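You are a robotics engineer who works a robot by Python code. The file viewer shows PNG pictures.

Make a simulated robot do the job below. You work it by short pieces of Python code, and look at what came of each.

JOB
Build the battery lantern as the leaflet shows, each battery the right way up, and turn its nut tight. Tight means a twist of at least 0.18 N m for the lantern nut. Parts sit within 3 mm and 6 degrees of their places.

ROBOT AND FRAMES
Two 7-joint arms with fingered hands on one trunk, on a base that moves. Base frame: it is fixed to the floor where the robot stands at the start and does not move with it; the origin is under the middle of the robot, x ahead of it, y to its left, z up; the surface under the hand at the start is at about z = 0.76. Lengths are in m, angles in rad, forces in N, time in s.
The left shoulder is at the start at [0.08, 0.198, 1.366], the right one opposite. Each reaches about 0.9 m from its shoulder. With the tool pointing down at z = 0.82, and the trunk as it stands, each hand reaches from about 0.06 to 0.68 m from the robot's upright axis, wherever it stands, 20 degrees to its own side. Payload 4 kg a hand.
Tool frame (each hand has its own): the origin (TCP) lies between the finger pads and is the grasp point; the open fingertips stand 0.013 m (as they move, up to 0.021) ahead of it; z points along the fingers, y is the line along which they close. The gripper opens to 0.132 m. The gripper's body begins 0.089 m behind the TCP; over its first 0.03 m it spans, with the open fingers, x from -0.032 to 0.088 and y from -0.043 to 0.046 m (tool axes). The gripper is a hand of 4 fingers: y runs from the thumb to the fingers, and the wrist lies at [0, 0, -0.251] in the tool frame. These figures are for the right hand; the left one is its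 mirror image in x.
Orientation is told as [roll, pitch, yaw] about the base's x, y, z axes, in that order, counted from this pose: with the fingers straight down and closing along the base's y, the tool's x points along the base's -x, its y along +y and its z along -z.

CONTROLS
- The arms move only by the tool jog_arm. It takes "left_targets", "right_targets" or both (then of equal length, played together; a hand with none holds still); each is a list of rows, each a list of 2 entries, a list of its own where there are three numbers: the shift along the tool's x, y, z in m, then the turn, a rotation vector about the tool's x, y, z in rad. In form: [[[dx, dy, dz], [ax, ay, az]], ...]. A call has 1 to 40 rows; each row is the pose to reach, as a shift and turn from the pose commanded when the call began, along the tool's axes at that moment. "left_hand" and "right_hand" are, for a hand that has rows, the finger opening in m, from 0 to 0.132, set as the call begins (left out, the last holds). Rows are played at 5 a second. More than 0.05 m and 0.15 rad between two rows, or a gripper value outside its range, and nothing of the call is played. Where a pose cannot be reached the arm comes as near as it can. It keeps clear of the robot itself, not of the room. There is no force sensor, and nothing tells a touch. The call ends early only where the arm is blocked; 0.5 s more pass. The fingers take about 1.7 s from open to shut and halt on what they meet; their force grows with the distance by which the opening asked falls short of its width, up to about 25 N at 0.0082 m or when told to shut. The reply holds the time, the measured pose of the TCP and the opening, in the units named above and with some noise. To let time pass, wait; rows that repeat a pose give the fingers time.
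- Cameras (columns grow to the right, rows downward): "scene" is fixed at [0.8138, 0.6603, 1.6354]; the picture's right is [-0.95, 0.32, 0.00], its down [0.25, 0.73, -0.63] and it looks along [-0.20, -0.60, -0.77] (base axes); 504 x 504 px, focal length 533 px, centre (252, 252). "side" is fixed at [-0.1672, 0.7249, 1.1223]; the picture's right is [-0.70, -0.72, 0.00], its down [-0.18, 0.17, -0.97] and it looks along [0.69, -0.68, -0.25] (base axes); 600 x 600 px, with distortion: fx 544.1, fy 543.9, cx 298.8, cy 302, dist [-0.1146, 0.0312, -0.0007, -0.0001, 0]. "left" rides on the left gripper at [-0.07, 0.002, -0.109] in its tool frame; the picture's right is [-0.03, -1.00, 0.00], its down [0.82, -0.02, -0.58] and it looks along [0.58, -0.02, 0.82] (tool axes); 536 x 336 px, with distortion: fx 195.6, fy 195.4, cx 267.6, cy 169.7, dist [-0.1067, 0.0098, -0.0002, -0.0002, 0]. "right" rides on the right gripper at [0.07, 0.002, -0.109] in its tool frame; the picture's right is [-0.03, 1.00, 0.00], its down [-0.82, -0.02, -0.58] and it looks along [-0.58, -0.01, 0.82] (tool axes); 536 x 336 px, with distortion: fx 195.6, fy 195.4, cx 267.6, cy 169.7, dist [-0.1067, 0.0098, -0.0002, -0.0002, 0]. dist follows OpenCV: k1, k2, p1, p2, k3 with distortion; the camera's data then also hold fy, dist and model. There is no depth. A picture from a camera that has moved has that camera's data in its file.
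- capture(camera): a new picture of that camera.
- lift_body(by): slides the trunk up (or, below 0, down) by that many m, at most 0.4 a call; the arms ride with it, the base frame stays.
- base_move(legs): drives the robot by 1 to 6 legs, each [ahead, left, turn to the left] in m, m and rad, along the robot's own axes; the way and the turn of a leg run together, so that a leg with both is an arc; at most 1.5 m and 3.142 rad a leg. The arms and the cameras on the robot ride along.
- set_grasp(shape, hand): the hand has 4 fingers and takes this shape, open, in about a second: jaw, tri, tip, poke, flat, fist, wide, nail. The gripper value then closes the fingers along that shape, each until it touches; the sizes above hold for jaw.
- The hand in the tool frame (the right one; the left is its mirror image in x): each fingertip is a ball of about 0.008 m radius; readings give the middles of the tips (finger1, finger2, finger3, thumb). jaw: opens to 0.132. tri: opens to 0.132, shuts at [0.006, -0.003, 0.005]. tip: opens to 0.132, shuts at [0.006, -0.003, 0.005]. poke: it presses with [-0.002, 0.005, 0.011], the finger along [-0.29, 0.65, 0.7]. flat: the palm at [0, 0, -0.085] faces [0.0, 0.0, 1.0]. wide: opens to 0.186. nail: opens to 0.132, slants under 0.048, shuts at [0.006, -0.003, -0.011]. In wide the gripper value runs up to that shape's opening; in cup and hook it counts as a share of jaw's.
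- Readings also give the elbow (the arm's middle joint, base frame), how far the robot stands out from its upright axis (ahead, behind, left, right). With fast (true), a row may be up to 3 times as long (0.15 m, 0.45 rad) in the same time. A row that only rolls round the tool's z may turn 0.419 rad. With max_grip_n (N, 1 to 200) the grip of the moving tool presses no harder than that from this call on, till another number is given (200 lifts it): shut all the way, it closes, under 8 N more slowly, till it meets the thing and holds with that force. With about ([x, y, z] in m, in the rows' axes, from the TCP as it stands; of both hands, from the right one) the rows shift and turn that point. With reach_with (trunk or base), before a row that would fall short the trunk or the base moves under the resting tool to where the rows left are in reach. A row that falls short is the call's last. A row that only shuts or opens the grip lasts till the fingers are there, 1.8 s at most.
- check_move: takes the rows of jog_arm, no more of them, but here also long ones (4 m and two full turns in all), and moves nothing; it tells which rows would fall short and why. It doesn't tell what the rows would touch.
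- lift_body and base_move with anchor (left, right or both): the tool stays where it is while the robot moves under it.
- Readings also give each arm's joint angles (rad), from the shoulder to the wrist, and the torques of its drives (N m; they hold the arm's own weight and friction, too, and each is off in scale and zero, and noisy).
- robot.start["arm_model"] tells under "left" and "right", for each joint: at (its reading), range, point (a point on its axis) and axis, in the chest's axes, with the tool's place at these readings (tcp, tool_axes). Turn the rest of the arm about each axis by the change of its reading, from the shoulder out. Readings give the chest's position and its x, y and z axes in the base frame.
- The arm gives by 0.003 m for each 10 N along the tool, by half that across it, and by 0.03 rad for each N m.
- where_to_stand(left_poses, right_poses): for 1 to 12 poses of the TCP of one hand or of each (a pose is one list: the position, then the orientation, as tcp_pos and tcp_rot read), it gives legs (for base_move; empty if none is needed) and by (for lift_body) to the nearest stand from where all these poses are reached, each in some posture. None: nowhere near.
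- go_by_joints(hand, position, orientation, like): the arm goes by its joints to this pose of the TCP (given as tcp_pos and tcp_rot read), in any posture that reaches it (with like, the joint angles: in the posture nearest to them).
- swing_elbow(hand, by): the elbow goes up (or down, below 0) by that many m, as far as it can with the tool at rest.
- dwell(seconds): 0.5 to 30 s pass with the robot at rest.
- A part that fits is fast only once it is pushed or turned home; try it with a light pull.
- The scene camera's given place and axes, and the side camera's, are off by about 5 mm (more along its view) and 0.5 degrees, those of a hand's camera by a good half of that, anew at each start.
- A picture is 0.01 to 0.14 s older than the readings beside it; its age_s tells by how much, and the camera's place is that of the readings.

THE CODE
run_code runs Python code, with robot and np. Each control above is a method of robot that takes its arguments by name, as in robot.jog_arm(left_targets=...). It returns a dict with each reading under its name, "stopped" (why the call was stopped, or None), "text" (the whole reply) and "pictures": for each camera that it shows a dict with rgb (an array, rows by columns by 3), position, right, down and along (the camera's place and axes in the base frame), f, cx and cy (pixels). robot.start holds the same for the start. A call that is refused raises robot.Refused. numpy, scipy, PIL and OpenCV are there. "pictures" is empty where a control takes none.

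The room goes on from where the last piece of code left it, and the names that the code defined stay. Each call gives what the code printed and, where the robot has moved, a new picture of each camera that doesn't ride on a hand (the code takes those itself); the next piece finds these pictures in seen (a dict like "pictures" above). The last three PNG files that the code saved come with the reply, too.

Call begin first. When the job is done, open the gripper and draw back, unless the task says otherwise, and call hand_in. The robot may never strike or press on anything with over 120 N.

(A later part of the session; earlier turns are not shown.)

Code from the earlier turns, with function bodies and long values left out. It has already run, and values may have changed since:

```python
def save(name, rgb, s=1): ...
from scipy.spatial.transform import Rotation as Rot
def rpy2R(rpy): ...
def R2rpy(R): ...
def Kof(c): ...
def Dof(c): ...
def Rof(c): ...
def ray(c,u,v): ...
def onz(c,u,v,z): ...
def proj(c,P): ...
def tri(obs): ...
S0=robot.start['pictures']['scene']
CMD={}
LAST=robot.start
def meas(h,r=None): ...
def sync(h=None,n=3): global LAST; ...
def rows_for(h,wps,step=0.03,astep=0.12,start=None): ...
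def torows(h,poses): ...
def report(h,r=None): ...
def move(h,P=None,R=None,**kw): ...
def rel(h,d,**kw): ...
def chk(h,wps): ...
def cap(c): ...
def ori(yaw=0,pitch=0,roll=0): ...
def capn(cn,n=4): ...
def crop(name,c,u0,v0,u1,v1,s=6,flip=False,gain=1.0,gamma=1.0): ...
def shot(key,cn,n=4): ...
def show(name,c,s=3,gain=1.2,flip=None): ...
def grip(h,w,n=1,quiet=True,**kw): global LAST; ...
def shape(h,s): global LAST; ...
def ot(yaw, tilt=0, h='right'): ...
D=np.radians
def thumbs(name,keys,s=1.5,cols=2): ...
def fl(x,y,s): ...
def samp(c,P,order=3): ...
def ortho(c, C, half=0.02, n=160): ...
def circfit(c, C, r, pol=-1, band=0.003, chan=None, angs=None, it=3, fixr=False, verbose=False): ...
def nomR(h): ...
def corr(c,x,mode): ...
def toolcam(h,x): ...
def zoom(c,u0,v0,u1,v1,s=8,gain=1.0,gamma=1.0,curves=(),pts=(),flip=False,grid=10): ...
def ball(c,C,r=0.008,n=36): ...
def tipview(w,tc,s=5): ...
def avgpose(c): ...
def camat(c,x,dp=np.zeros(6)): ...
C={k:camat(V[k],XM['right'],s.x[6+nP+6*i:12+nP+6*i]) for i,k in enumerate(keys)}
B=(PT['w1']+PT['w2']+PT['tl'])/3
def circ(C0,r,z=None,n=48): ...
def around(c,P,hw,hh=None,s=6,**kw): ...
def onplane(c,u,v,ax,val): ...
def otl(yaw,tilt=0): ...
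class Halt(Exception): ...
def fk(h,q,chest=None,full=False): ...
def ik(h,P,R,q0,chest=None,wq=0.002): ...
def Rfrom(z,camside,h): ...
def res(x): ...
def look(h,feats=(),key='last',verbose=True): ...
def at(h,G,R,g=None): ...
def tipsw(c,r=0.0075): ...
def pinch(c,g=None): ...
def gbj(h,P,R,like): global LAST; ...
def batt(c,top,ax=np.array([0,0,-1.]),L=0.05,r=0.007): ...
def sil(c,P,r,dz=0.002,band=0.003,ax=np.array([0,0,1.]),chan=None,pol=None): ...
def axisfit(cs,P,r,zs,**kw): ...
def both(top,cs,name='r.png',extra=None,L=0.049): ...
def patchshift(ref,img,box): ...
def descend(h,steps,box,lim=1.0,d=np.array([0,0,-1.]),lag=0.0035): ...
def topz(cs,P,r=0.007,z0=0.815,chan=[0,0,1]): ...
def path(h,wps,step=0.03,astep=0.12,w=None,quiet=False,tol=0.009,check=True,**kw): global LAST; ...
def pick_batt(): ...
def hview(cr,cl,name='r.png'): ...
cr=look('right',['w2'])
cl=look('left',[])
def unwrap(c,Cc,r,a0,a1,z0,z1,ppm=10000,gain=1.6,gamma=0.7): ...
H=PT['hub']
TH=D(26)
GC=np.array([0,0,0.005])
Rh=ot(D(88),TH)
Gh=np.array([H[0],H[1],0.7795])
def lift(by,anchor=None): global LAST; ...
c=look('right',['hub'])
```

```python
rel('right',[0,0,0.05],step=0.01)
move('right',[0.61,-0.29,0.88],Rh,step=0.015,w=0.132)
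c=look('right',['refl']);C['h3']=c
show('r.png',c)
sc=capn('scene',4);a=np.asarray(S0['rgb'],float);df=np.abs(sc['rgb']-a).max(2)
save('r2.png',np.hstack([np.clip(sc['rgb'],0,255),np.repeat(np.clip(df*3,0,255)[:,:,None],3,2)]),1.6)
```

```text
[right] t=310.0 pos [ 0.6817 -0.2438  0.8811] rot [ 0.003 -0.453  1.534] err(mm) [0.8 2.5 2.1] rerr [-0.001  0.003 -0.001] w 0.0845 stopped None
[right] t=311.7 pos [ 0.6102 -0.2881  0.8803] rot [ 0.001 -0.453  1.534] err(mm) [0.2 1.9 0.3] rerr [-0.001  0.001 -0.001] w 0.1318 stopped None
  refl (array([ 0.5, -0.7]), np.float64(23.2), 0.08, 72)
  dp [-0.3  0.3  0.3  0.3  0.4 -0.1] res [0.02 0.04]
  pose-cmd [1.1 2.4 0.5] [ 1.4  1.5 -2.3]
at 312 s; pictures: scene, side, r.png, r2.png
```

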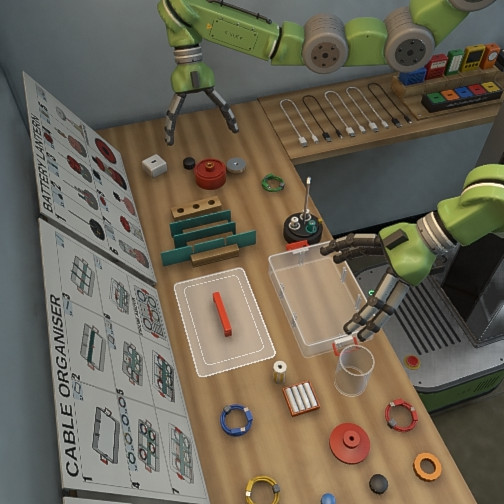

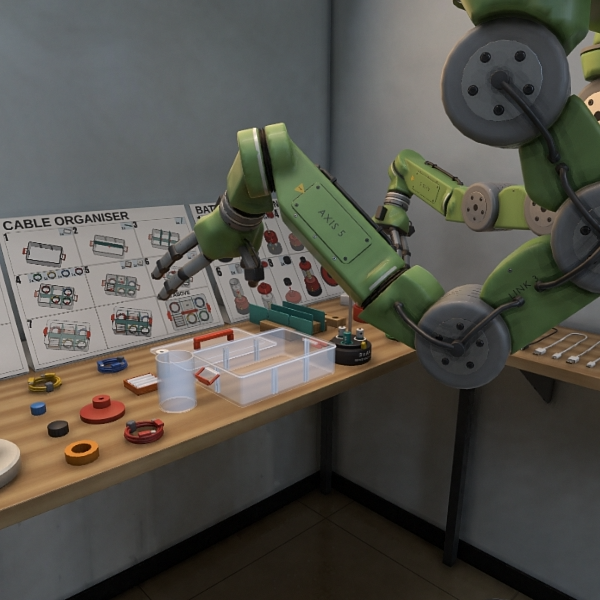

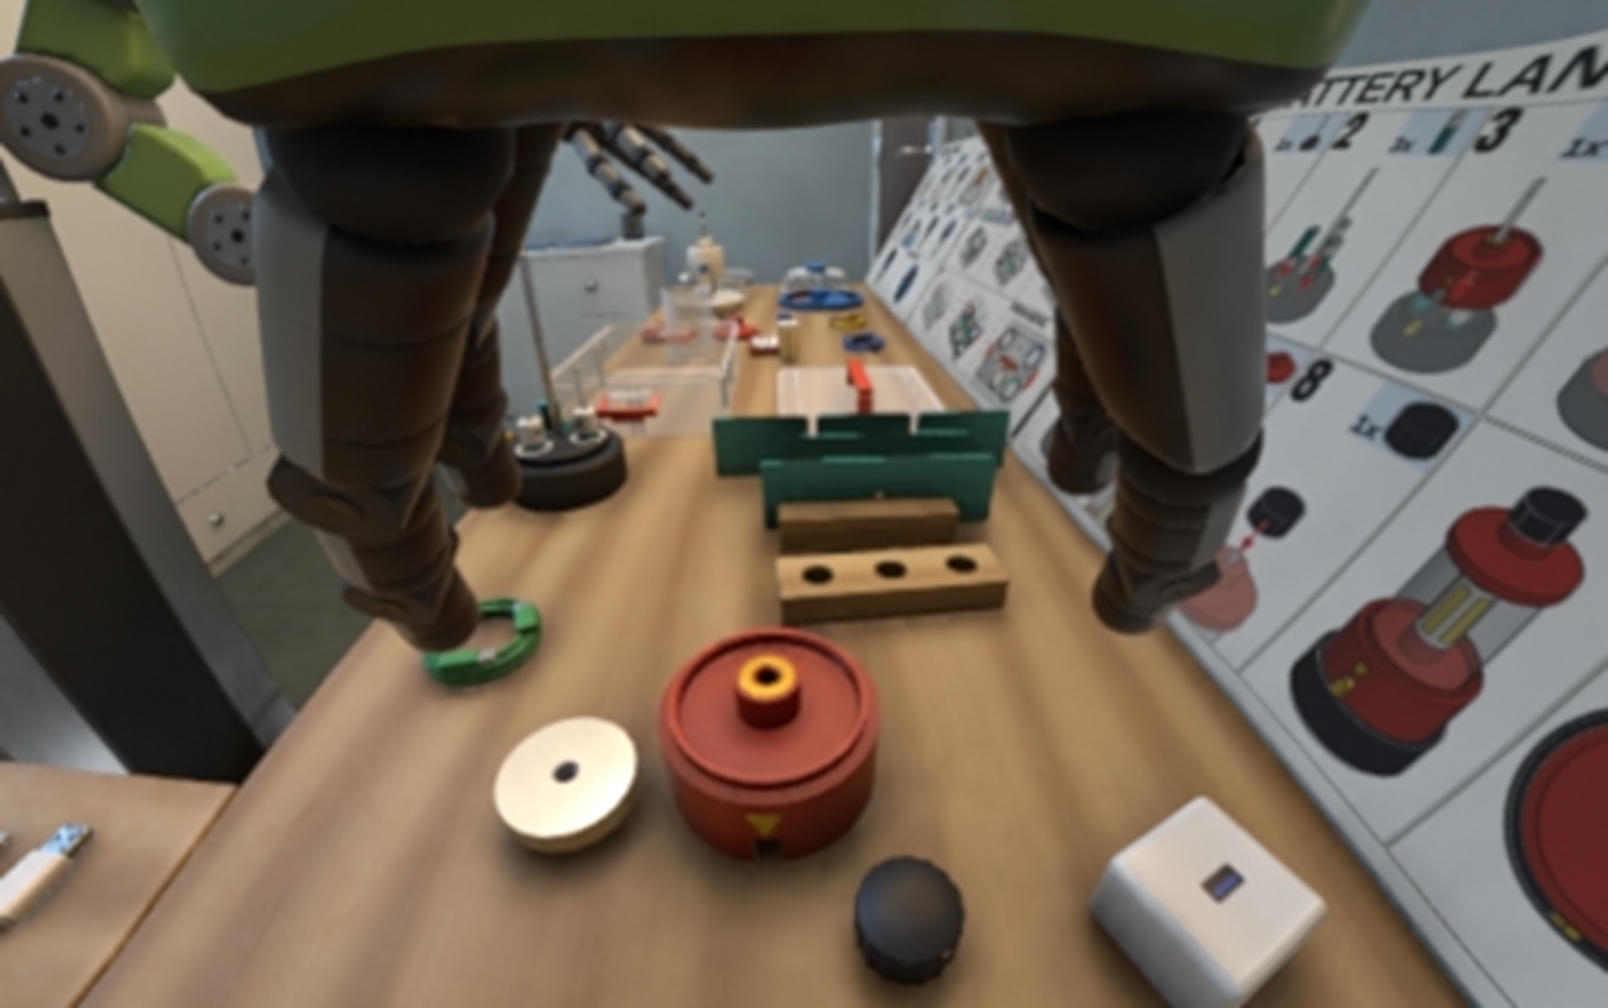

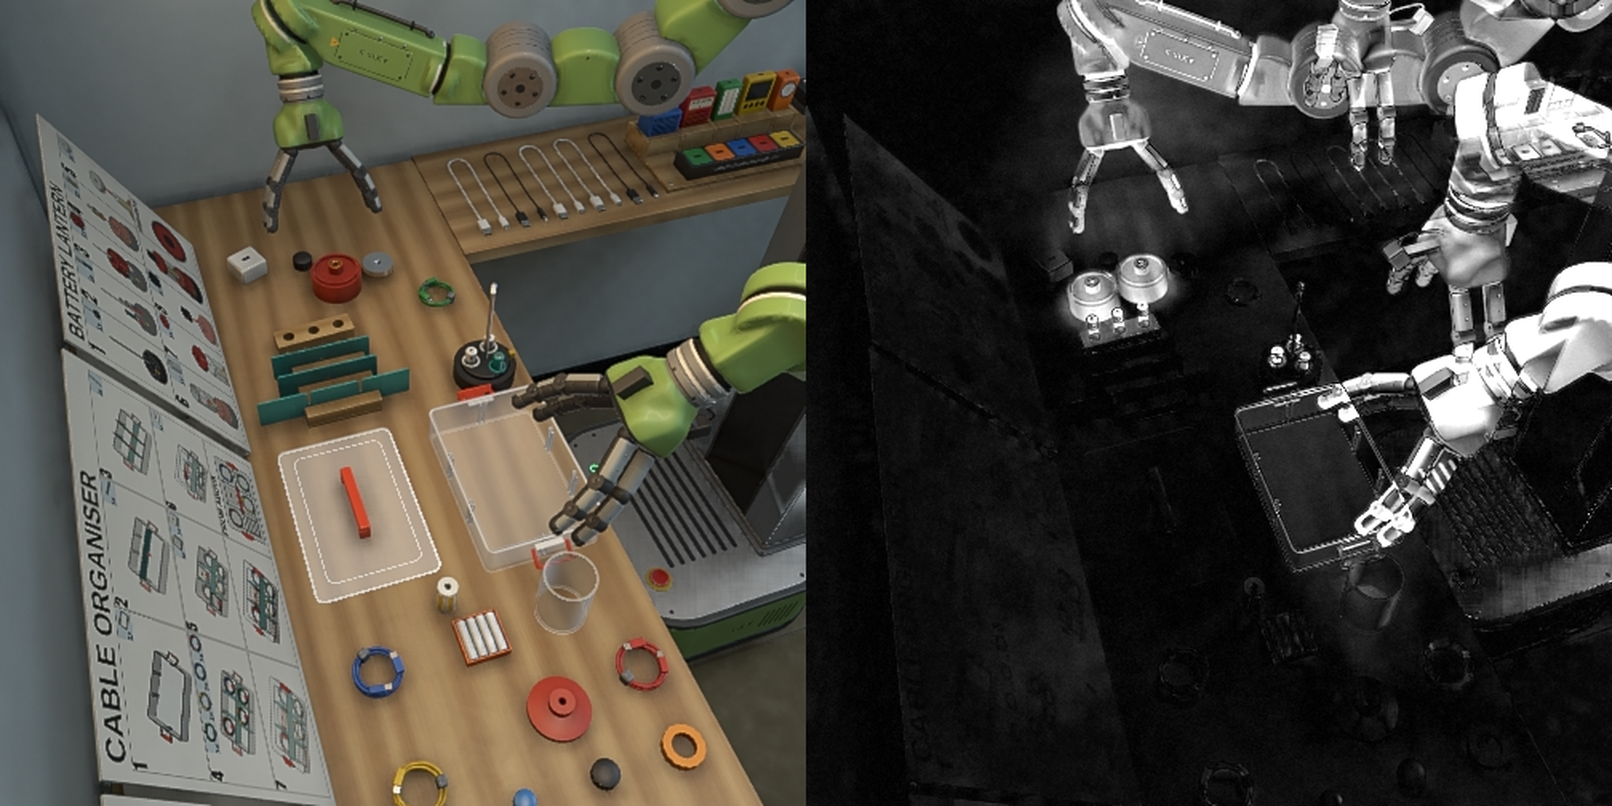

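```python
def findhub(c,guess):
    f=circfit(c,guess,0.009,-1,0.003,[0,1,0]);print(' hub',f);return f[0]
H=findhub(c,onz(c,*fl(767,677,3),0.8063))
for z in(0.77,0.78,0.786): print('hous',z,np.array(sil(c,[H[0],H[1],z],0.0372,band=0.003,chan=[1,-1,0])[:2])*1e3)
save('r2.png',unwrap(c,H,0.0372,-130,-55,0.755,0.80,ppm=16000))
Ra=ot(D(-8),D(15));Ga=np.array([H[0],H[1],0.782])
path('right',[([0.60,-0.27,0.88],ot(D(40),0.4)),(at('right',Ga+[0,0,0.07],Ra,GC),Ra)],w=0.083,step=0.02)
print(LAST['right_joint angles'],LAST['chest position'])
c=look('right',[]);H2=findhub(c,H)
save('r.png',zoom(c,170,40,380,200,6,1.4,0.8,tipsw(c)+[proj(c,circ(H,0.009,n=20)),proj(c,circ(H,0.037,0.791)),proj(c,circ(H,0.037,0.761))],flip=True))
```

```text
hub (array([ 0.604 , -0.2588,  0.8063]), np.float64(0.009076330741334454), 0.1248332861396922, 68)
hous 0.77 [-0.0588 37.9496]
hous 0.78 [-0.0575 38.6478]
hous 0.786 [-0.1037 38.3109]
[right] t=315.6 pos [ 0.6041 -0.2564  0.8568] rot [ 0.    -0.261 -0.138] err(mm) [ 1.4  2.3 -0. ] rerr [0.    0.001 0.002] w 0.0816 stopped None
[0.108, 0.051, 1.07, 0.949, 0.812, -2.271, -0.721] [0.0018, -0.0003, 1.1953]
  pose-cmd [2.3 2.9 0.5] [-0.8 -1.3  3.5]
 hub (array([ 0.605 , -0.2593,  0.8063]), np.float64(0.008941790503857782), 0.0656645375997824, 72)
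at 316 s; pictures: scene, side, r2.png, r.png
```

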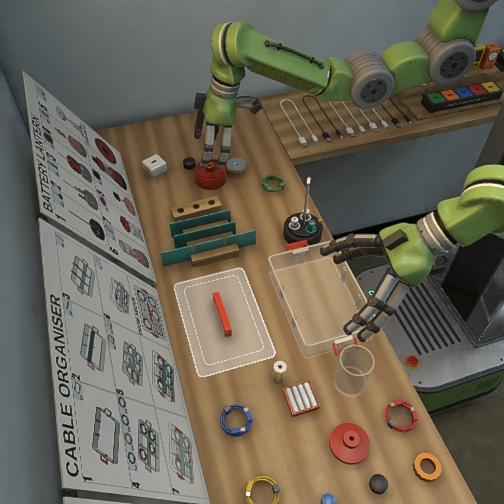

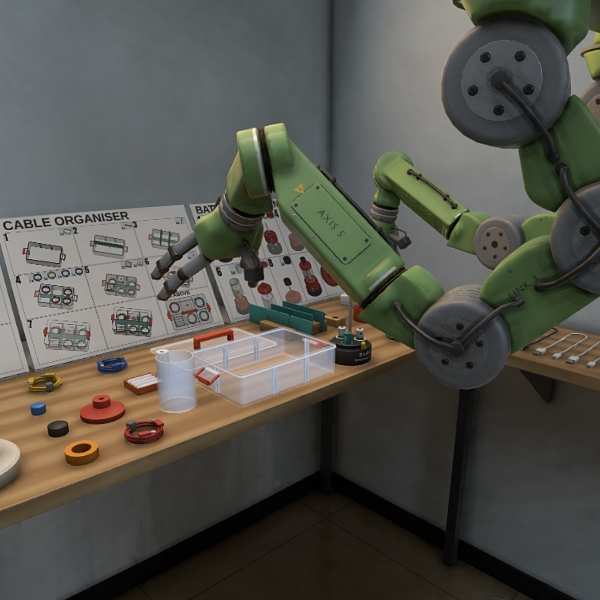

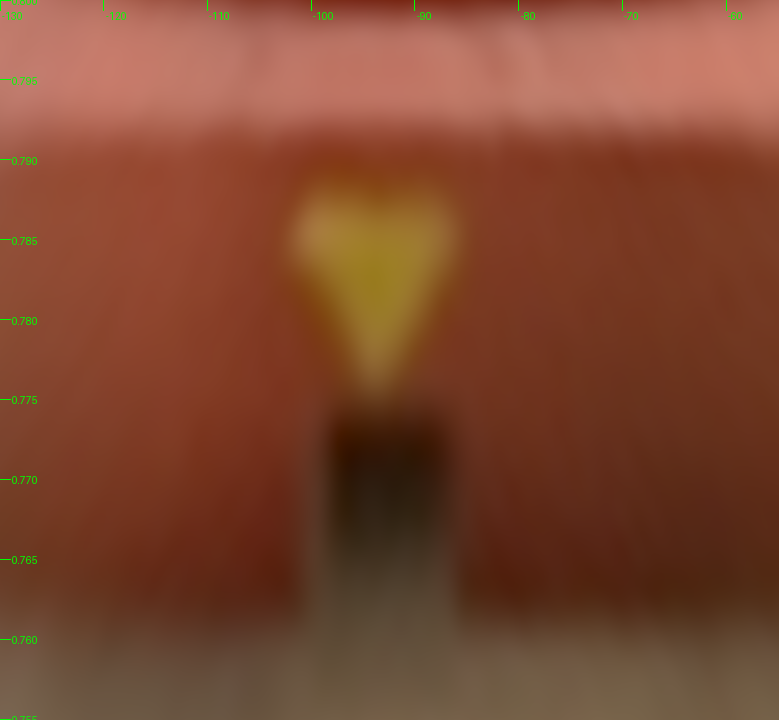

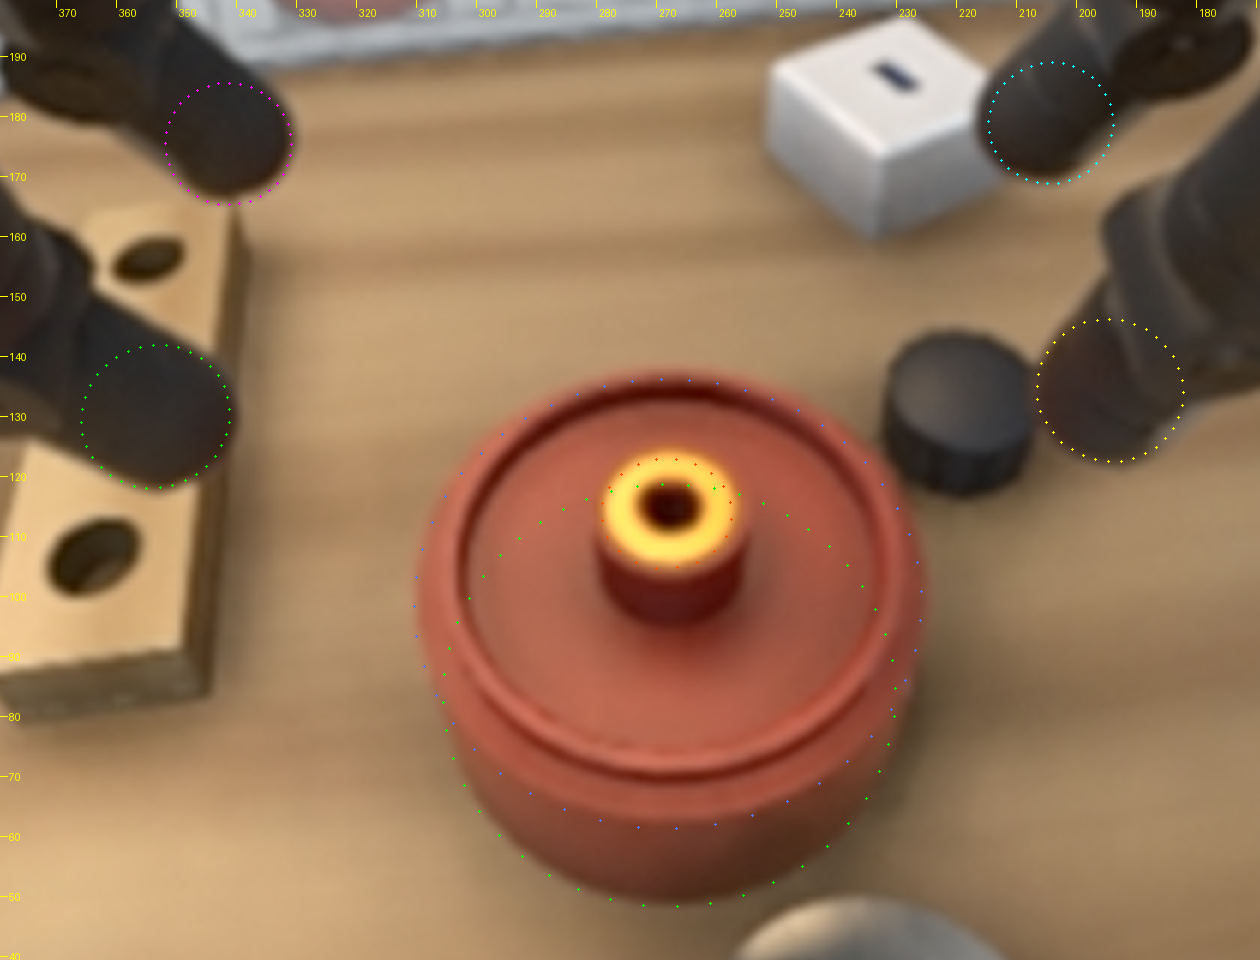

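```python
Ga[:2]=H2[:2]
rel('right',Ga+[0,0,0.025]-pinch(c,GC),step=0.01)
c=look('right',[]);H3=findhub(c,H2)
if np.linalg.norm((H3-H2)[:2])<0.003:
    Ga[:2]=H3[:2]
    rel('right',Ga-pinch(c,GC),step=0.006)
    c=look('right',[]);H3=findhub(c,H3);print(pinch(c,GC))
    grip('right',0.0,n=6,quiet=False,max_grip_n=7)
    grip('right',0.0,n=3,quiet=False,max_grip_n=15)
    c=look('right',[]);H4=findhub(c,H3);print(pinch(c,GC))
    save('r.png',zoom(c,170,80,380,240,6,1.4,0.8,tipsw(c)+[proj(c,circ(H4,0.009,n=20)),proj(c,circ(H4,0.0375,0.792)),proj(c,circ(H4,0.0375,0.761))],flip=True))
```

```text
[right] t=317.4 pos [ 0.6013 -0.2595  0.813 ] rot [ 0.    -0.263 -0.137] err(mm) [-0.1  2.5  1.7] rerr [-0.    -0.001  0.003] w 0.0816 stopped None
  pose-cmd [0.6 2.9 1.7] [-0.8 -0.8  2.3]
 hub (array([ 0.605 , -0.2589,  0.8063]), np.float64(0.00896777431750237), 0.0990300196476836, 72)
[right] t=319.3 pos [ 0.6052 -0.2589  0.787 ] rot [ 0.    -0.263 -0.137] err(mm) [2.1 2.7 1.9] rerr [-0.    -0.001  0.003] w 0.0816 stopped None
  pose-cmd [1.5 3.3 0.5] [-0.5 -1.4  3. ]
 hub (array([ 0.606 , -0.2589,  0.8063]), np.float64(0.009066227919509541), 0.11295240511439465, 57)
[ 0.6059 -0.2585  0.7808]
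right w 0.0619 [[0.0182, 0.0389, 0.005], [-0.0178, 0.038, 0.0052], [-0.0176, -0.0387, 0.0048], [0.0187, -0.0399, 0.005]] None
right w 0.0605 [[0.0181, 0.0378, 0.0047], [-0.0182, 0.0368, 0.0045], [-0.0181, -0.0383, 0.005], [0.0198, -0.0388, 0.0049]] None
  pose-cmd [1.5 3.3 0.6] [-0.5 -1.2  3. ]
 hub (array([ 0.6061, -0.2585,  0.8063]), np.float64(0.009327206315376115), 0.1791950313870475, 66)
[ 0.6058 -0.2585  0.7809]
at 323 s; pictures: scene, side, r.png
```

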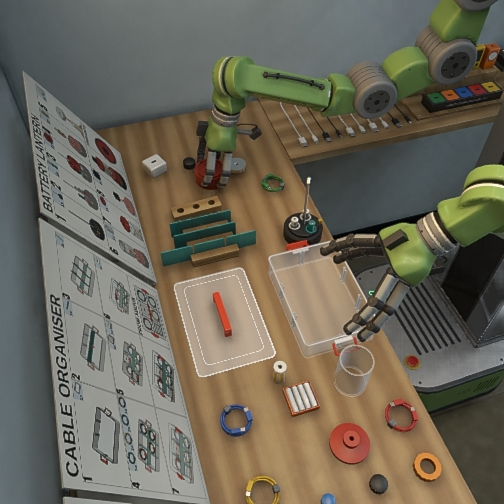

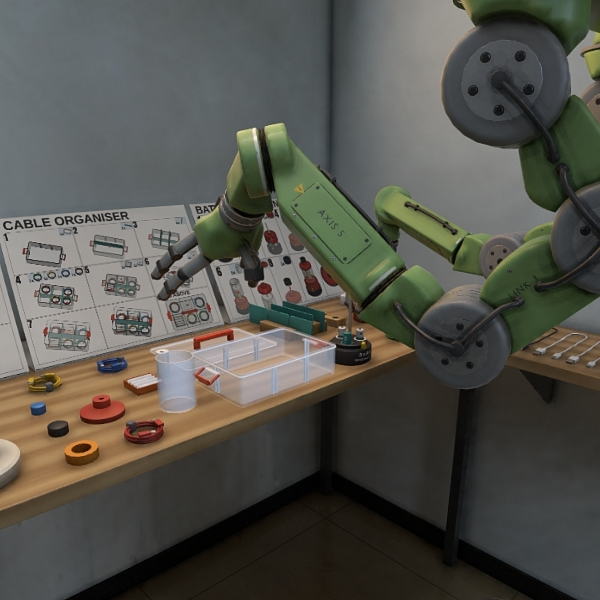

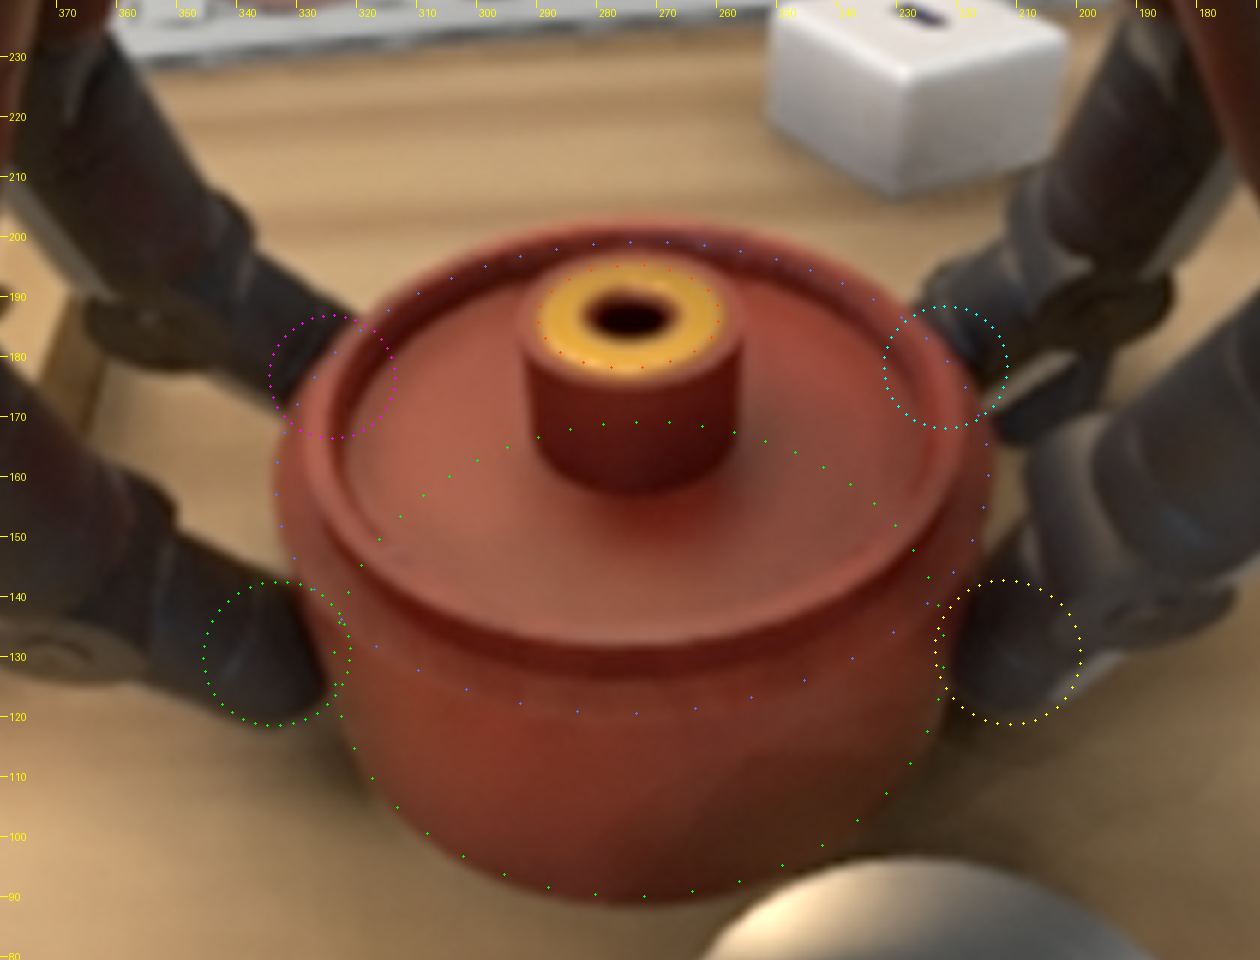

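```python
z0=CMD['right'][0][2];ref=c['rgb']
rel('right',[0,0,0.01],step=0.004,quiet=True);rel('right',[0,0,0.04],step=0.01)
print(patchshift(ref,capn('right')['rgb'],(254,160,295,200)))
Rb=ot(D(-25),D(15));Gs=np.array([0.538,-0.138,0.782])
move('right',[0.55,-0.16,z0+0.05],Rb,step=0.015,astep=0.08)
lift(0.15,'both')
P=at('right',Gs,Rb,GC);P[:2]-=[0.001,0.002]
move('right',[P[0],P[1],z0+0.012],step=0.01)
c=look('right',[]);show('r.png',c,2.5)
```

```text
[right] t=325.7 pos [ 0.6049 -0.2591  0.8366] rot [-0.002 -0.264 -0.137] err(mm) [1.8 2.5 1.5] rerr [-0.002 -0.002  0.002] w 0.0603 stopped None
(array([ 0.  , -0.25]), 0.9946601390838623)
[right] t=327.8 pos [ 0.5495 -0.1558  0.8348] rot [-0.002 -0.258 -0.437] err(mm) [-0.5  4.2 -0.3] rerr [-0.     0.004 -0.001] w 0.0603 stopped None
[] None [0.0016, 0.0015, 1.2356] [-0.645, 0.195]
[left] t=331.1 pos [0.5174 0.2529 0.9485] rot [-0.001  0.804  2.967] err(mm) [-2.6  2.9 -1.5] rerr [-0.    -0.004  0.001] w 0.1314 stopped None
[0.319, -0.716, 1.21, 1.688, 0.885, -1.74, -1.438] [0.0812, 0.1972, 0.9802]
[right] t=331.1 pos [ 0.5506 -0.1566  0.8353] rot [-0.001 -0.261 -0.435] err(mm) [0.6 3.4 0.2] rerr [-0.001  0.001  0.001] w 0.0603 stopped None
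[-0.164, -0.244, 1.199, 0.972, 0.578, -2.114, -0.283] [0.1979, -0.1779, 1.0025]
[right] t=333.3 pos [ 0.5365 -0.138   0.7965] rot [-0.001 -0.261 -0.435] err(mm) [ 0.7  1.5 -0.6] rerr [-0.001  0.001  0.001] w 0.0603 stopped None
  pose-cmd [ 0.5  1.8 -1.6] [0.3 1.4 1.4]
at 334 s; pictures: scene, side, r.png
```

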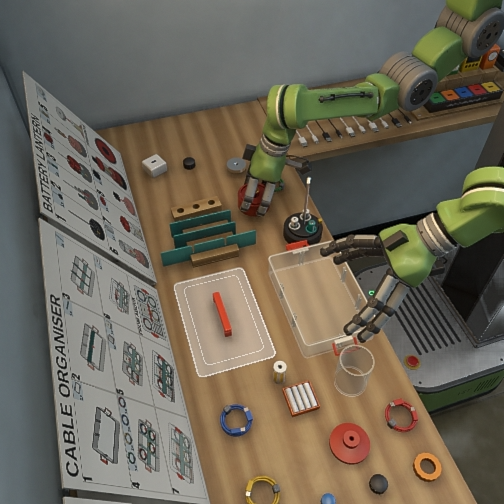

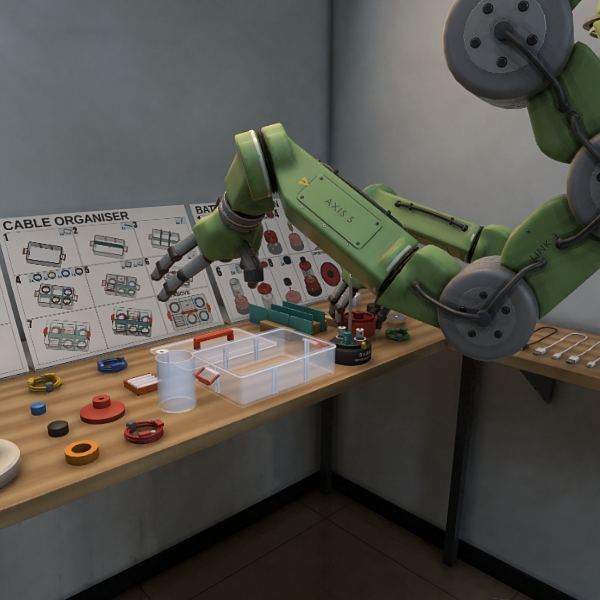

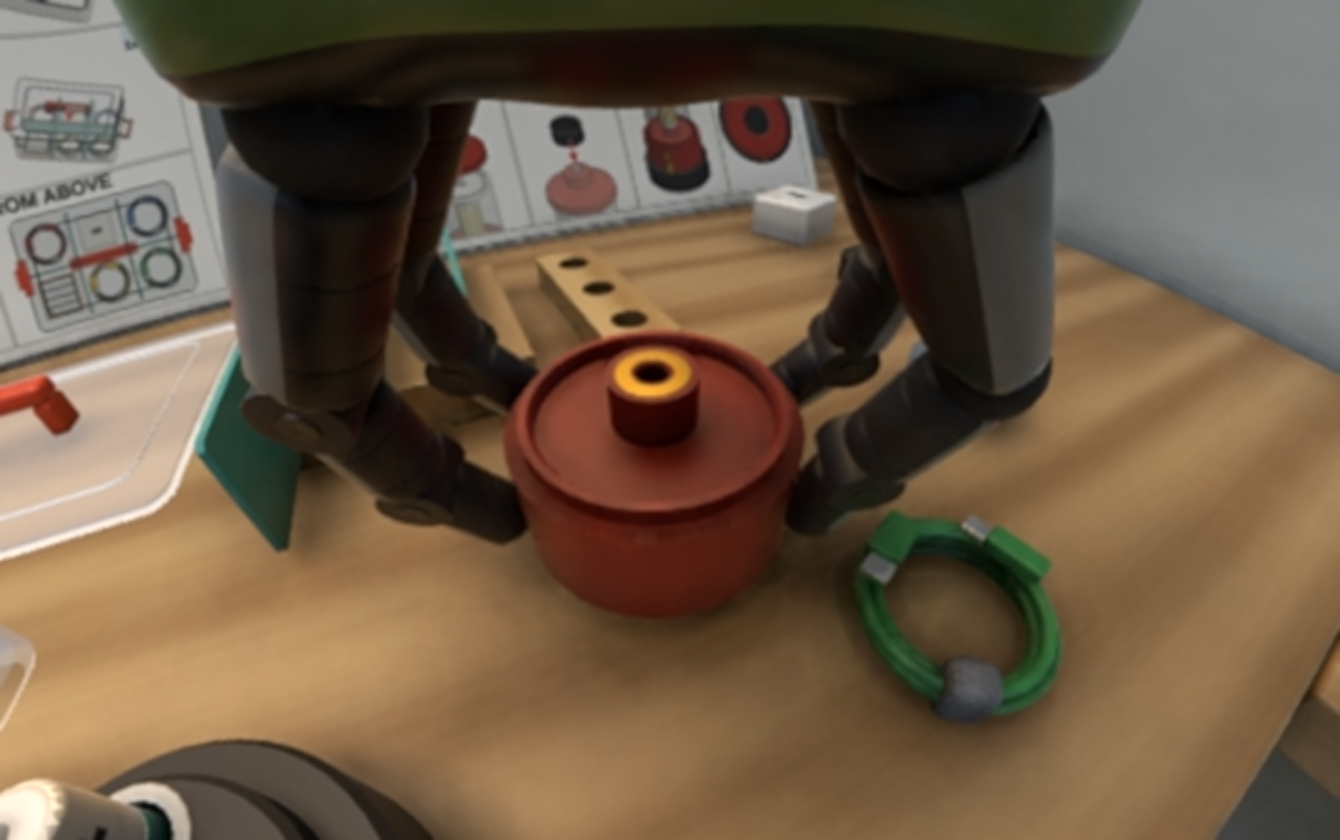

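```python
descend('right',[pinch(c,GC)[2]-0.7825,0.0015,0.001],(254,160,295,200),lag=0.002)
grip('right',0.083,n=3)
rel('right',[0,0,0.06],step=0.01)
Rh=ot(D(69.5),TH)
path('right',[([0.535,-0.15,0.87],ot(D(20),0.35)),(at('right',[0.538,-0.138,0.84],Rh,GC),Rh)],step=0.02)
print(LAST['right_joint angles'],LAST['chest position'])
c=look('right',[]);H=findhub(c,[0.538,-0.138,0.8063]);H=findhub(c,H)
save('r2.png',unwrap(c,H,0.0375,-145,-75,0.755,0.80,ppm=16000))
save('r.png',zoom(c,170,40,380,200,6,1.4,0.8,tipsw(c)+[proj(c,circ(H,0.009,n=20)),proj(c,circ(H,0.0375,0.792)),proj(c,circ(H,0.0375,0.761))],flip=True))
```

```text
z 0.7889 lag [-0.1  2.1 -1.8] shift [0. 0.] 1.0 dtq [ 0.2  0.1  0.  -0.1 -0.1  0. ]
z 0.7874 lag [-0.6  1.7 -1.3] shift [0. 0.] 1.0 dtq [ 0.2  0.  -0.3 -0.4 -0.1  0. ]
z 0.7864 lag [-1.   1.3 -0.7] shift [0.25 0.75] 1.0 dtq [ 0.4 -0.1 -0.8 -0.8 -0.  -0.1]
[right] t=340.1 pos [ 0.5366 -0.137   0.8451] rot [-0.001 -0.261 -0.435] err(mm) [ 0.8  2.5 -1.3] rerr [-0.001  0.001  0.001] w 0.0815 stopped None
[right] t=343.6 pos [ 0.537  -0.1386  0.8417] rot [ 0.005 -0.453  1.21 ] err(mm) [-0.2  1.5 -2.8] rerr [ 0.001  0.004 -0.001] w 0.0815 stopped None
[0.105, -0.185, 1.075, 1.047, 1.262, -2.253, -1.943] [0.0018, 0.0011, 1.2356]
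  pose-cmd [ 0.4  3.5 -2.8] [ 0.7  4.9 -2.1]
 hub (array([ 0.5363, -0.137 ,  0.8063]), np.float64(0.008913452603327768), 0.08295567059447753, 72)
 hub (array([ 0.5363, -0.137 ,  0.8063]), np.float64(0.008913452474840766), 0.08294574087662401, 72)
at 344 s; pictures: scene, side, r2.png, r.png
```

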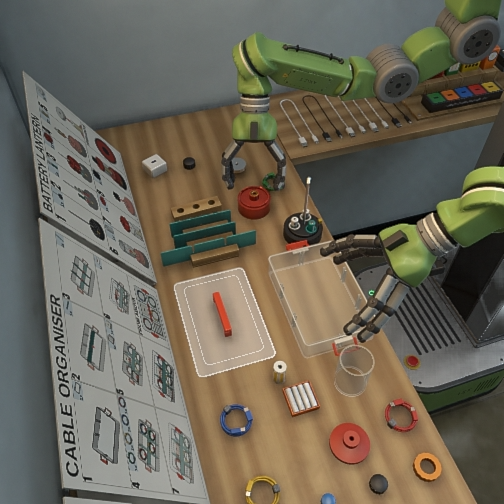

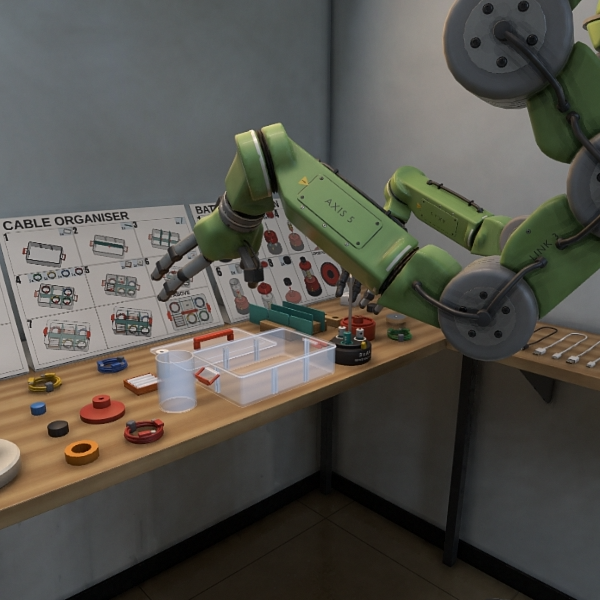

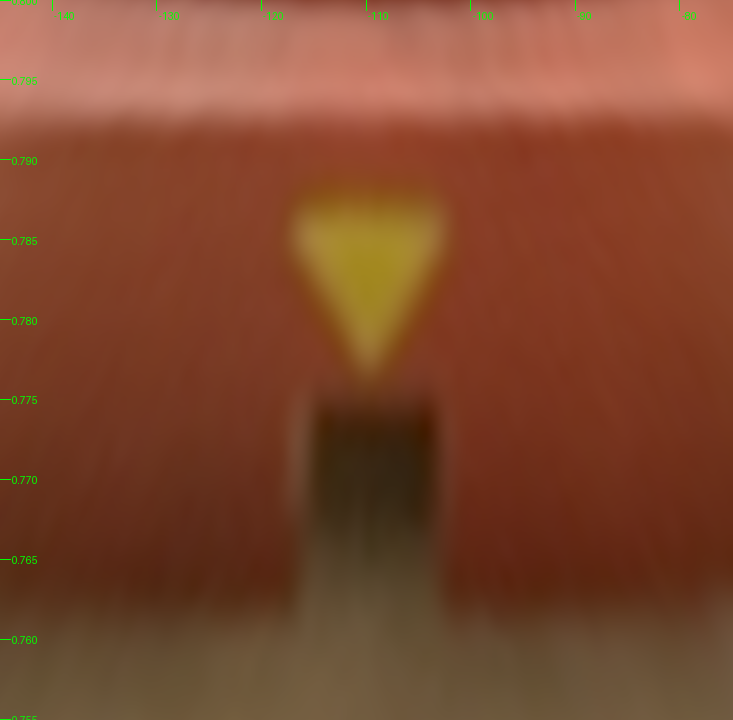

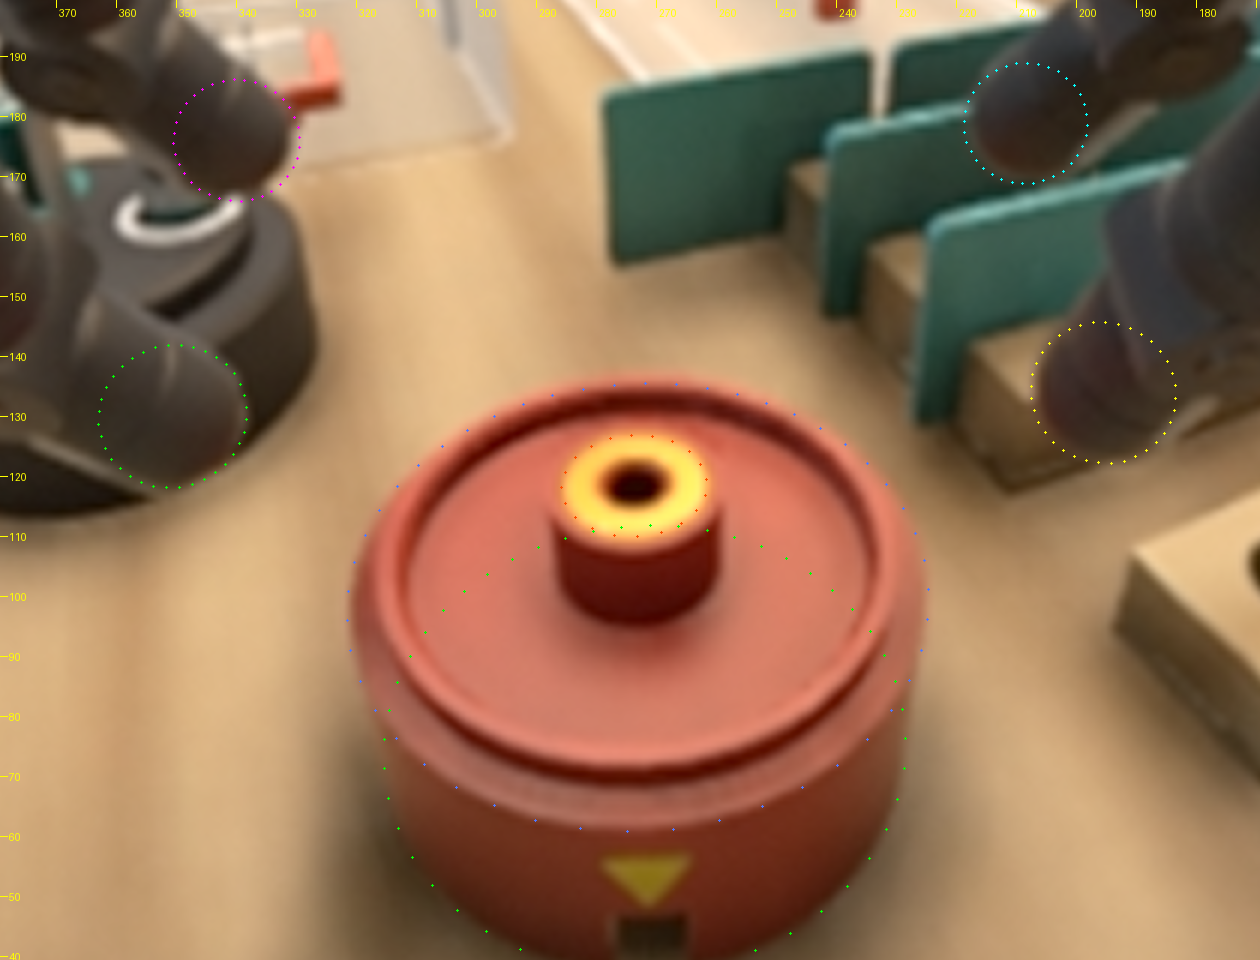

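```python
Rh=ot(D(80),TH);Gh=np.array([H[0],H[1],0.7803])
off=c['pose'][0]-CMD['right'][0]
move('right',at('right',Gh+[0,0,0.022],Rh,GC)-off,Rh,step=0.008,astep=0.05)
c=look('right',[]);H3=findhub(c,H)
assert np.linalg.norm((H3-H)[:2])<0.003
Gh[:2]=H3[:2]
rel('right',Gh-pinch(c,GC),step=0.006)
c=look('right',[]);H3=findhub(c,H3);print(pinch(c,GC))
grip('right',0.0,n=6,quiet=False,max_grip_n=7)
grip('right',0.0,n=3,quiet=False,max_grip_n=16)
c=look('right',[]);H4=findhub(c,H3);print(pinch(c,GC));C['hg']=c
save('r.png',zoom(c,170,80,380,240,6,1.4,0.8,tipsw(c)+[proj(c,circ(H4,0.009,n=20)),proj(c,circ(H4,0.0375,0.792)),proj(c,circ(H4,0.0375,0.761))],flip=True))
save('r2.png',unwrap(c,H4,0.0375,-145,-75,0.755,0.80,ppm=16000))
```

```text
[right] t=345.5 pos [ 0.5369 -0.1411  0.8072] rot [ 0.007 -0.454  1.397] err(mm) [ 1.4  1.6 -2.4] rerr [0.001 0.006 0.004] w 0.0815 stopped None
  pose-cmd [ 1.5  2.5 -2.3] [1.4 4.5 3.9]
 hub (array([ 0.5367, -0.1376,  0.8063]), np.float64(0.011055594256386648), 0.18734477304857555, 72)
[right] t=347.0 pos [ 0.5355 -0.1389  0.785 ] rot [ 0.007 -0.454  1.395] err(mm) [ 0.7  3.4 -2.1] rerr [0.001 0.006 0.002] w 0.0815 stopped None
  pose-cmd [ 1.   3.7 -1.2] [0.6 4.7 2.9]
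 hub (array([ 0.5363, -0.1372,  0.8063]), np.float64(0.008840163601993647), 0.3921726779669322, 57)
[ 0.5362 -0.1364  0.7814]
right w 0.0632 [[0.0172, 0.0393, 0.005], [-0.0179, 0.0402, 0.0047], [-0.0177, -0.0399, 0.0046], [0.0177, -0.0401, 0.0053]] None
right w 0.0609 [[0.0175, 0.0381, 0.0049], [-0.0181, 0.0378, 0.0052], [-0.0182, -0.0385, 0.006], [0.0182, -0.0389, 0.0053]] None
  pose-cmd [ 0.2  2.3 -2.5] [-1.7  3.4  3. ]
 hub (array([ 0.5355, -0.1379,  0.8063]), np.float64(0.011144611680508131), 0.12568351847317727, 53)
[ 0.5354 -0.1378  0.7801]
at 351 s; pictures: scene, side, r.png, r2.png
```

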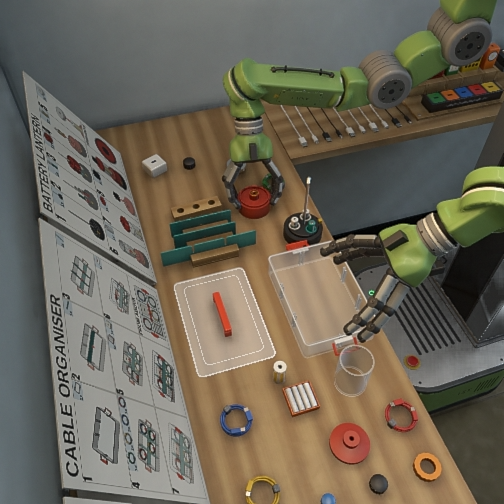

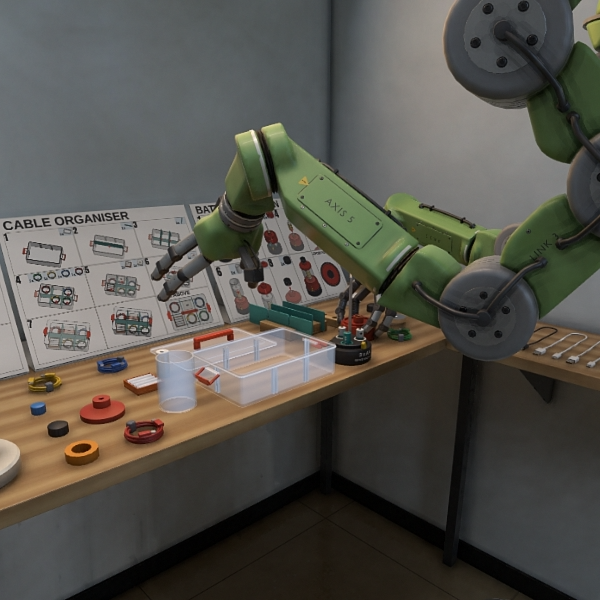

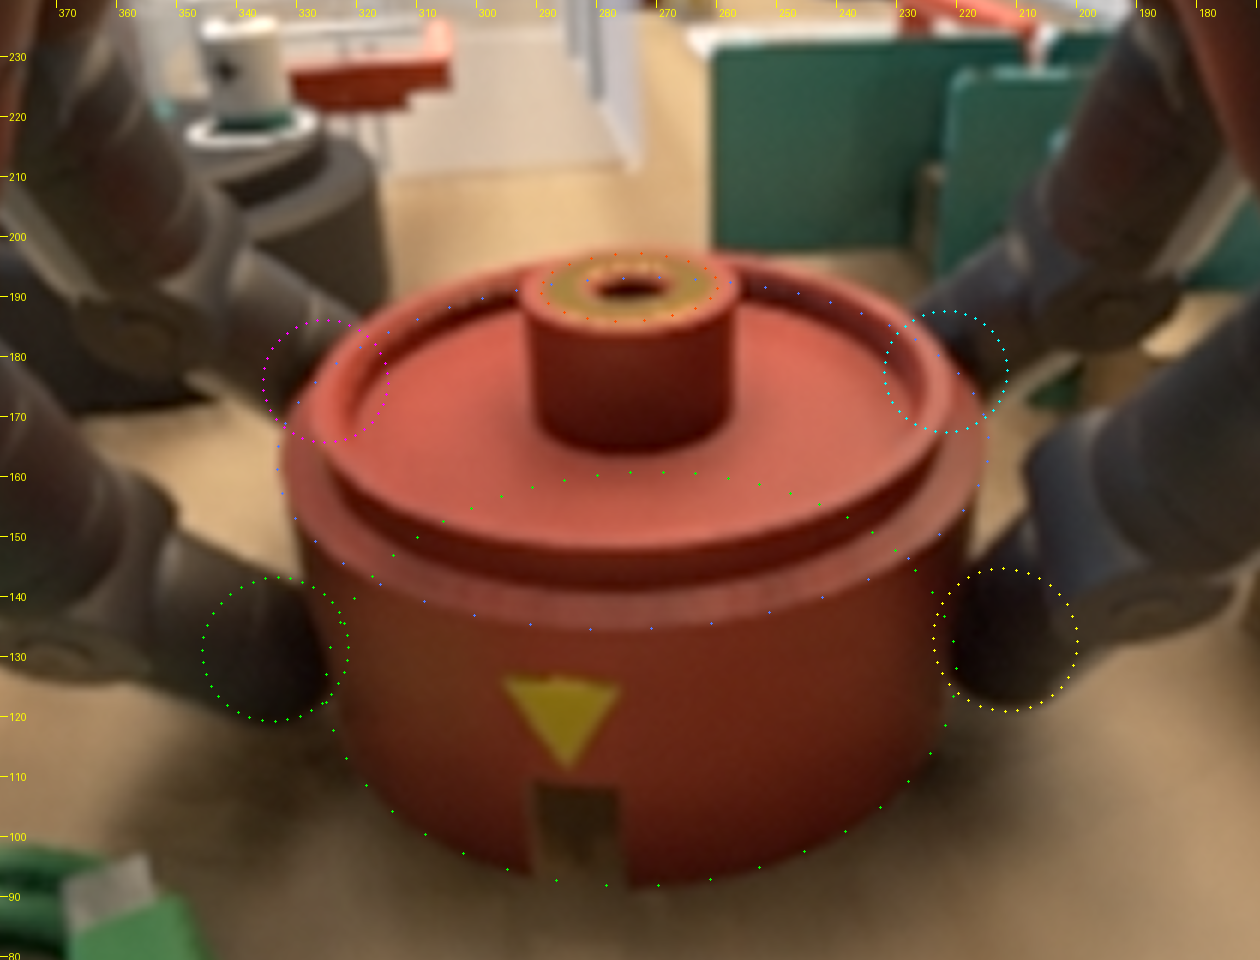

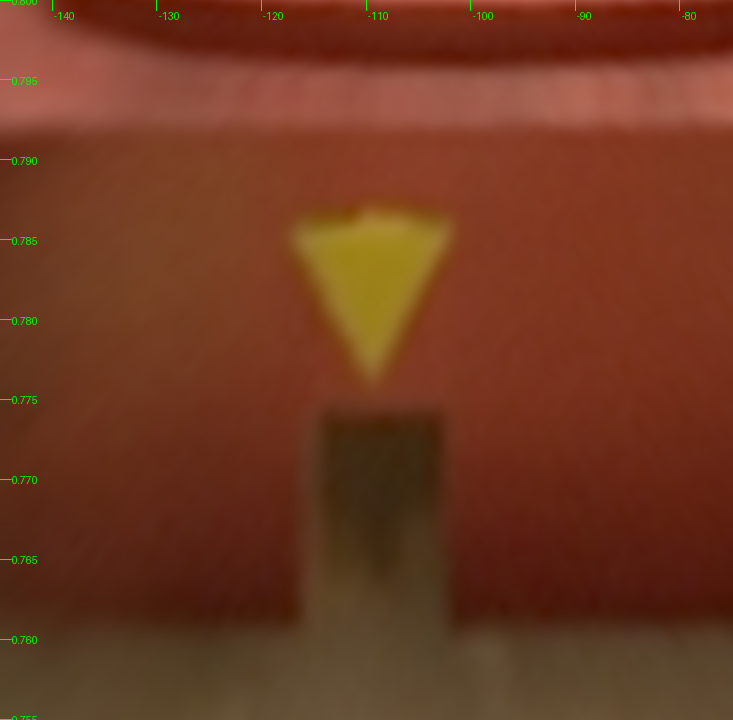

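```python
Pg,Rg=c['pose'];hT=Rg.T@(H4-Pg);RH_T=Rg.T@Rot.from_euler('z',D(250.6)).as_matrix() # housing axes in tool: x = notch
print(hT);refH=c['rgb'];BOXH=(254,150,295,200)
rel('right',[0,0,0.01],step=0.004,quiet=True);rel('right',[0,0,0.08],step=0.012)
print(patchshift(refH,capn('right')['rgb'],BOXH))
lift(0.10,'both')
Rpl=Rot.from_euler('z',D(176.7)).as_matrix()@RH_T.T;print(R2rpy(Rpl))
path('right',[([0.53,-0.14,0.97],None),([0.50,-0.12,0.975],Rpl),(at('right',[B[0],B[1],0.99],Rpl,hT),Rpl)],step=0.015,astep=0.08)
print(LAST['right_joint angles'],LAST['chest position'])
path('left',[([0.50,0.20,0.95],otl(D(-50),0.7)),([0.455,0.13,0.91],otl(D(-86),0.7))],step=0.02)
cr=look('right',['w2','t2']);cl=look('left',[])
def hous(c,Hh,Rr=np.eye(3)):
    t=np.linspace(0,2*np.pi,48,endpoint=False);ring=np.stack([np.cos(t),np.sin(t),0*t],-1)
    return np.vstack([proj(c,Hh+(ring*r+[0,0,dz])@Rr.T) for r,dz in((0.011,0),(0.0375,-0.0143),(0.0375,-0.0453))])
def rodc(c): return np.vstack([proj(c,circ(B,0.003,z,10)) for z in(0.82,0.86,0.9,0.9315)])
def hv(name='r.png',zc=0.90,hh=100):
    P,R=cr['pose'];Hh=P+R@hT;print('hub',Hh,'off',(Hh-B)[:2]*1e3,'axis',(R@RH_T)[:,2],'notch',np.degrees(np.arctan2(*(R@RH_T)[[1,0],0])))
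    save(name,np.hstack([around(c,[B[0],B[1],zc],70,hh,5,gain=1.4,gamma=0.75,curves=[hous(c,Hh,R@RH_T),rodc(c)]) for c in(cr,cl)]));return Hh
Hh=hv()
```

```text
[-0.0113 -0.     -0.0187]
[right] t=354.0 pos [ 0.5346 -0.1413  0.8746] rot [ 0.004 -0.455  1.397] err(mm) [-0.2  1.  -2.5] rerr [0.002 0.003 0.002] w 0.0609 stopped None
(array([ 0.  , -0.75]), 0.9329439401626587)
[] the arm was blocked; the commanded pose is now the measured one [0.0024, 0.0, 1.259] [-0.667, 0.173]
[left] t=355.9 pos [0.5208 0.2537 0.951 ] rot [-0.007  0.808  2.965] err(mm) [0.8 3.7 1. ] rerr [ 0.003 -0.009  0.003] w 0.1314 stopped the arm was blocked; the commanded pose is now the measured one
[0.321, -0.759, 1.215, 1.641, 0.845, -1.63, -1.52] [0.0716, 0.1943, 1.002]
[right] t=355.9 pos [ 0.5363 -0.1397  0.8741] rot [ 0.004 -0.455  1.398] err(mm) [ 1.5  2.6 -3. ] rerr [0.002 0.003 0.003] w 0.0609 stopped the arm was blocked; the commanded pose is now the measured one
[0.117, -0.122, 1.122, 0.92, 1.361, -2.367, -2.049] [0.2179, -0.2158, 1.0308]
[ 0.0034 -0.4515  0.108 ]
[right] t=359.3 pos [ 0.5185 -0.1303  0.9699] rot [ 0.004 -0.448  0.877] err(mm) [  57.3 -105.8    1.6] rerr [-0.001  0.003  0.769] w 0.0609 stopped stopped in row 16 (left hand): the arm was blocked (arm near the robot's body); the commanded pose is now the measured one
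Traceback (most recent call last):
  File "code60", line 8, in <module>
    path('right',[([0.53,-0.14,0.97],None),([0.50,-0.12,0.975],Rpl),(at('right',[B[0],B[1],0.99],Rpl,hT),Rpl)],step=0.015,astep=0.08)
    ~~~~^^^^^^^^^^^^^^^^^^^^^^^^^^^^^^^^^^^^^^^^^^^^^^^^^^^^^^^^^^^^^^^^^^^^^^^^^^^^^^^^^^^^^^^^^^^^^^^^^^^^^^^^^^^^^^^^^^^^^^^^^^^^^
  File "code35", line 18, in path
    report(h);CMD[h]=(P,R);raise Halt(str(r['stopped'])+' (CMD resynced)')
                           ^^^^^^^^^^^^^^^^^^^^^^^^^^^^^^^^^^^^^^^^^^^^^^^
Halt: stopped in row 16 (left hand): the arm was blocked (arm near the robot's body); the commanded pose is now the measured one (CMD resynced)
at 359 s; pictures: scene, side
```

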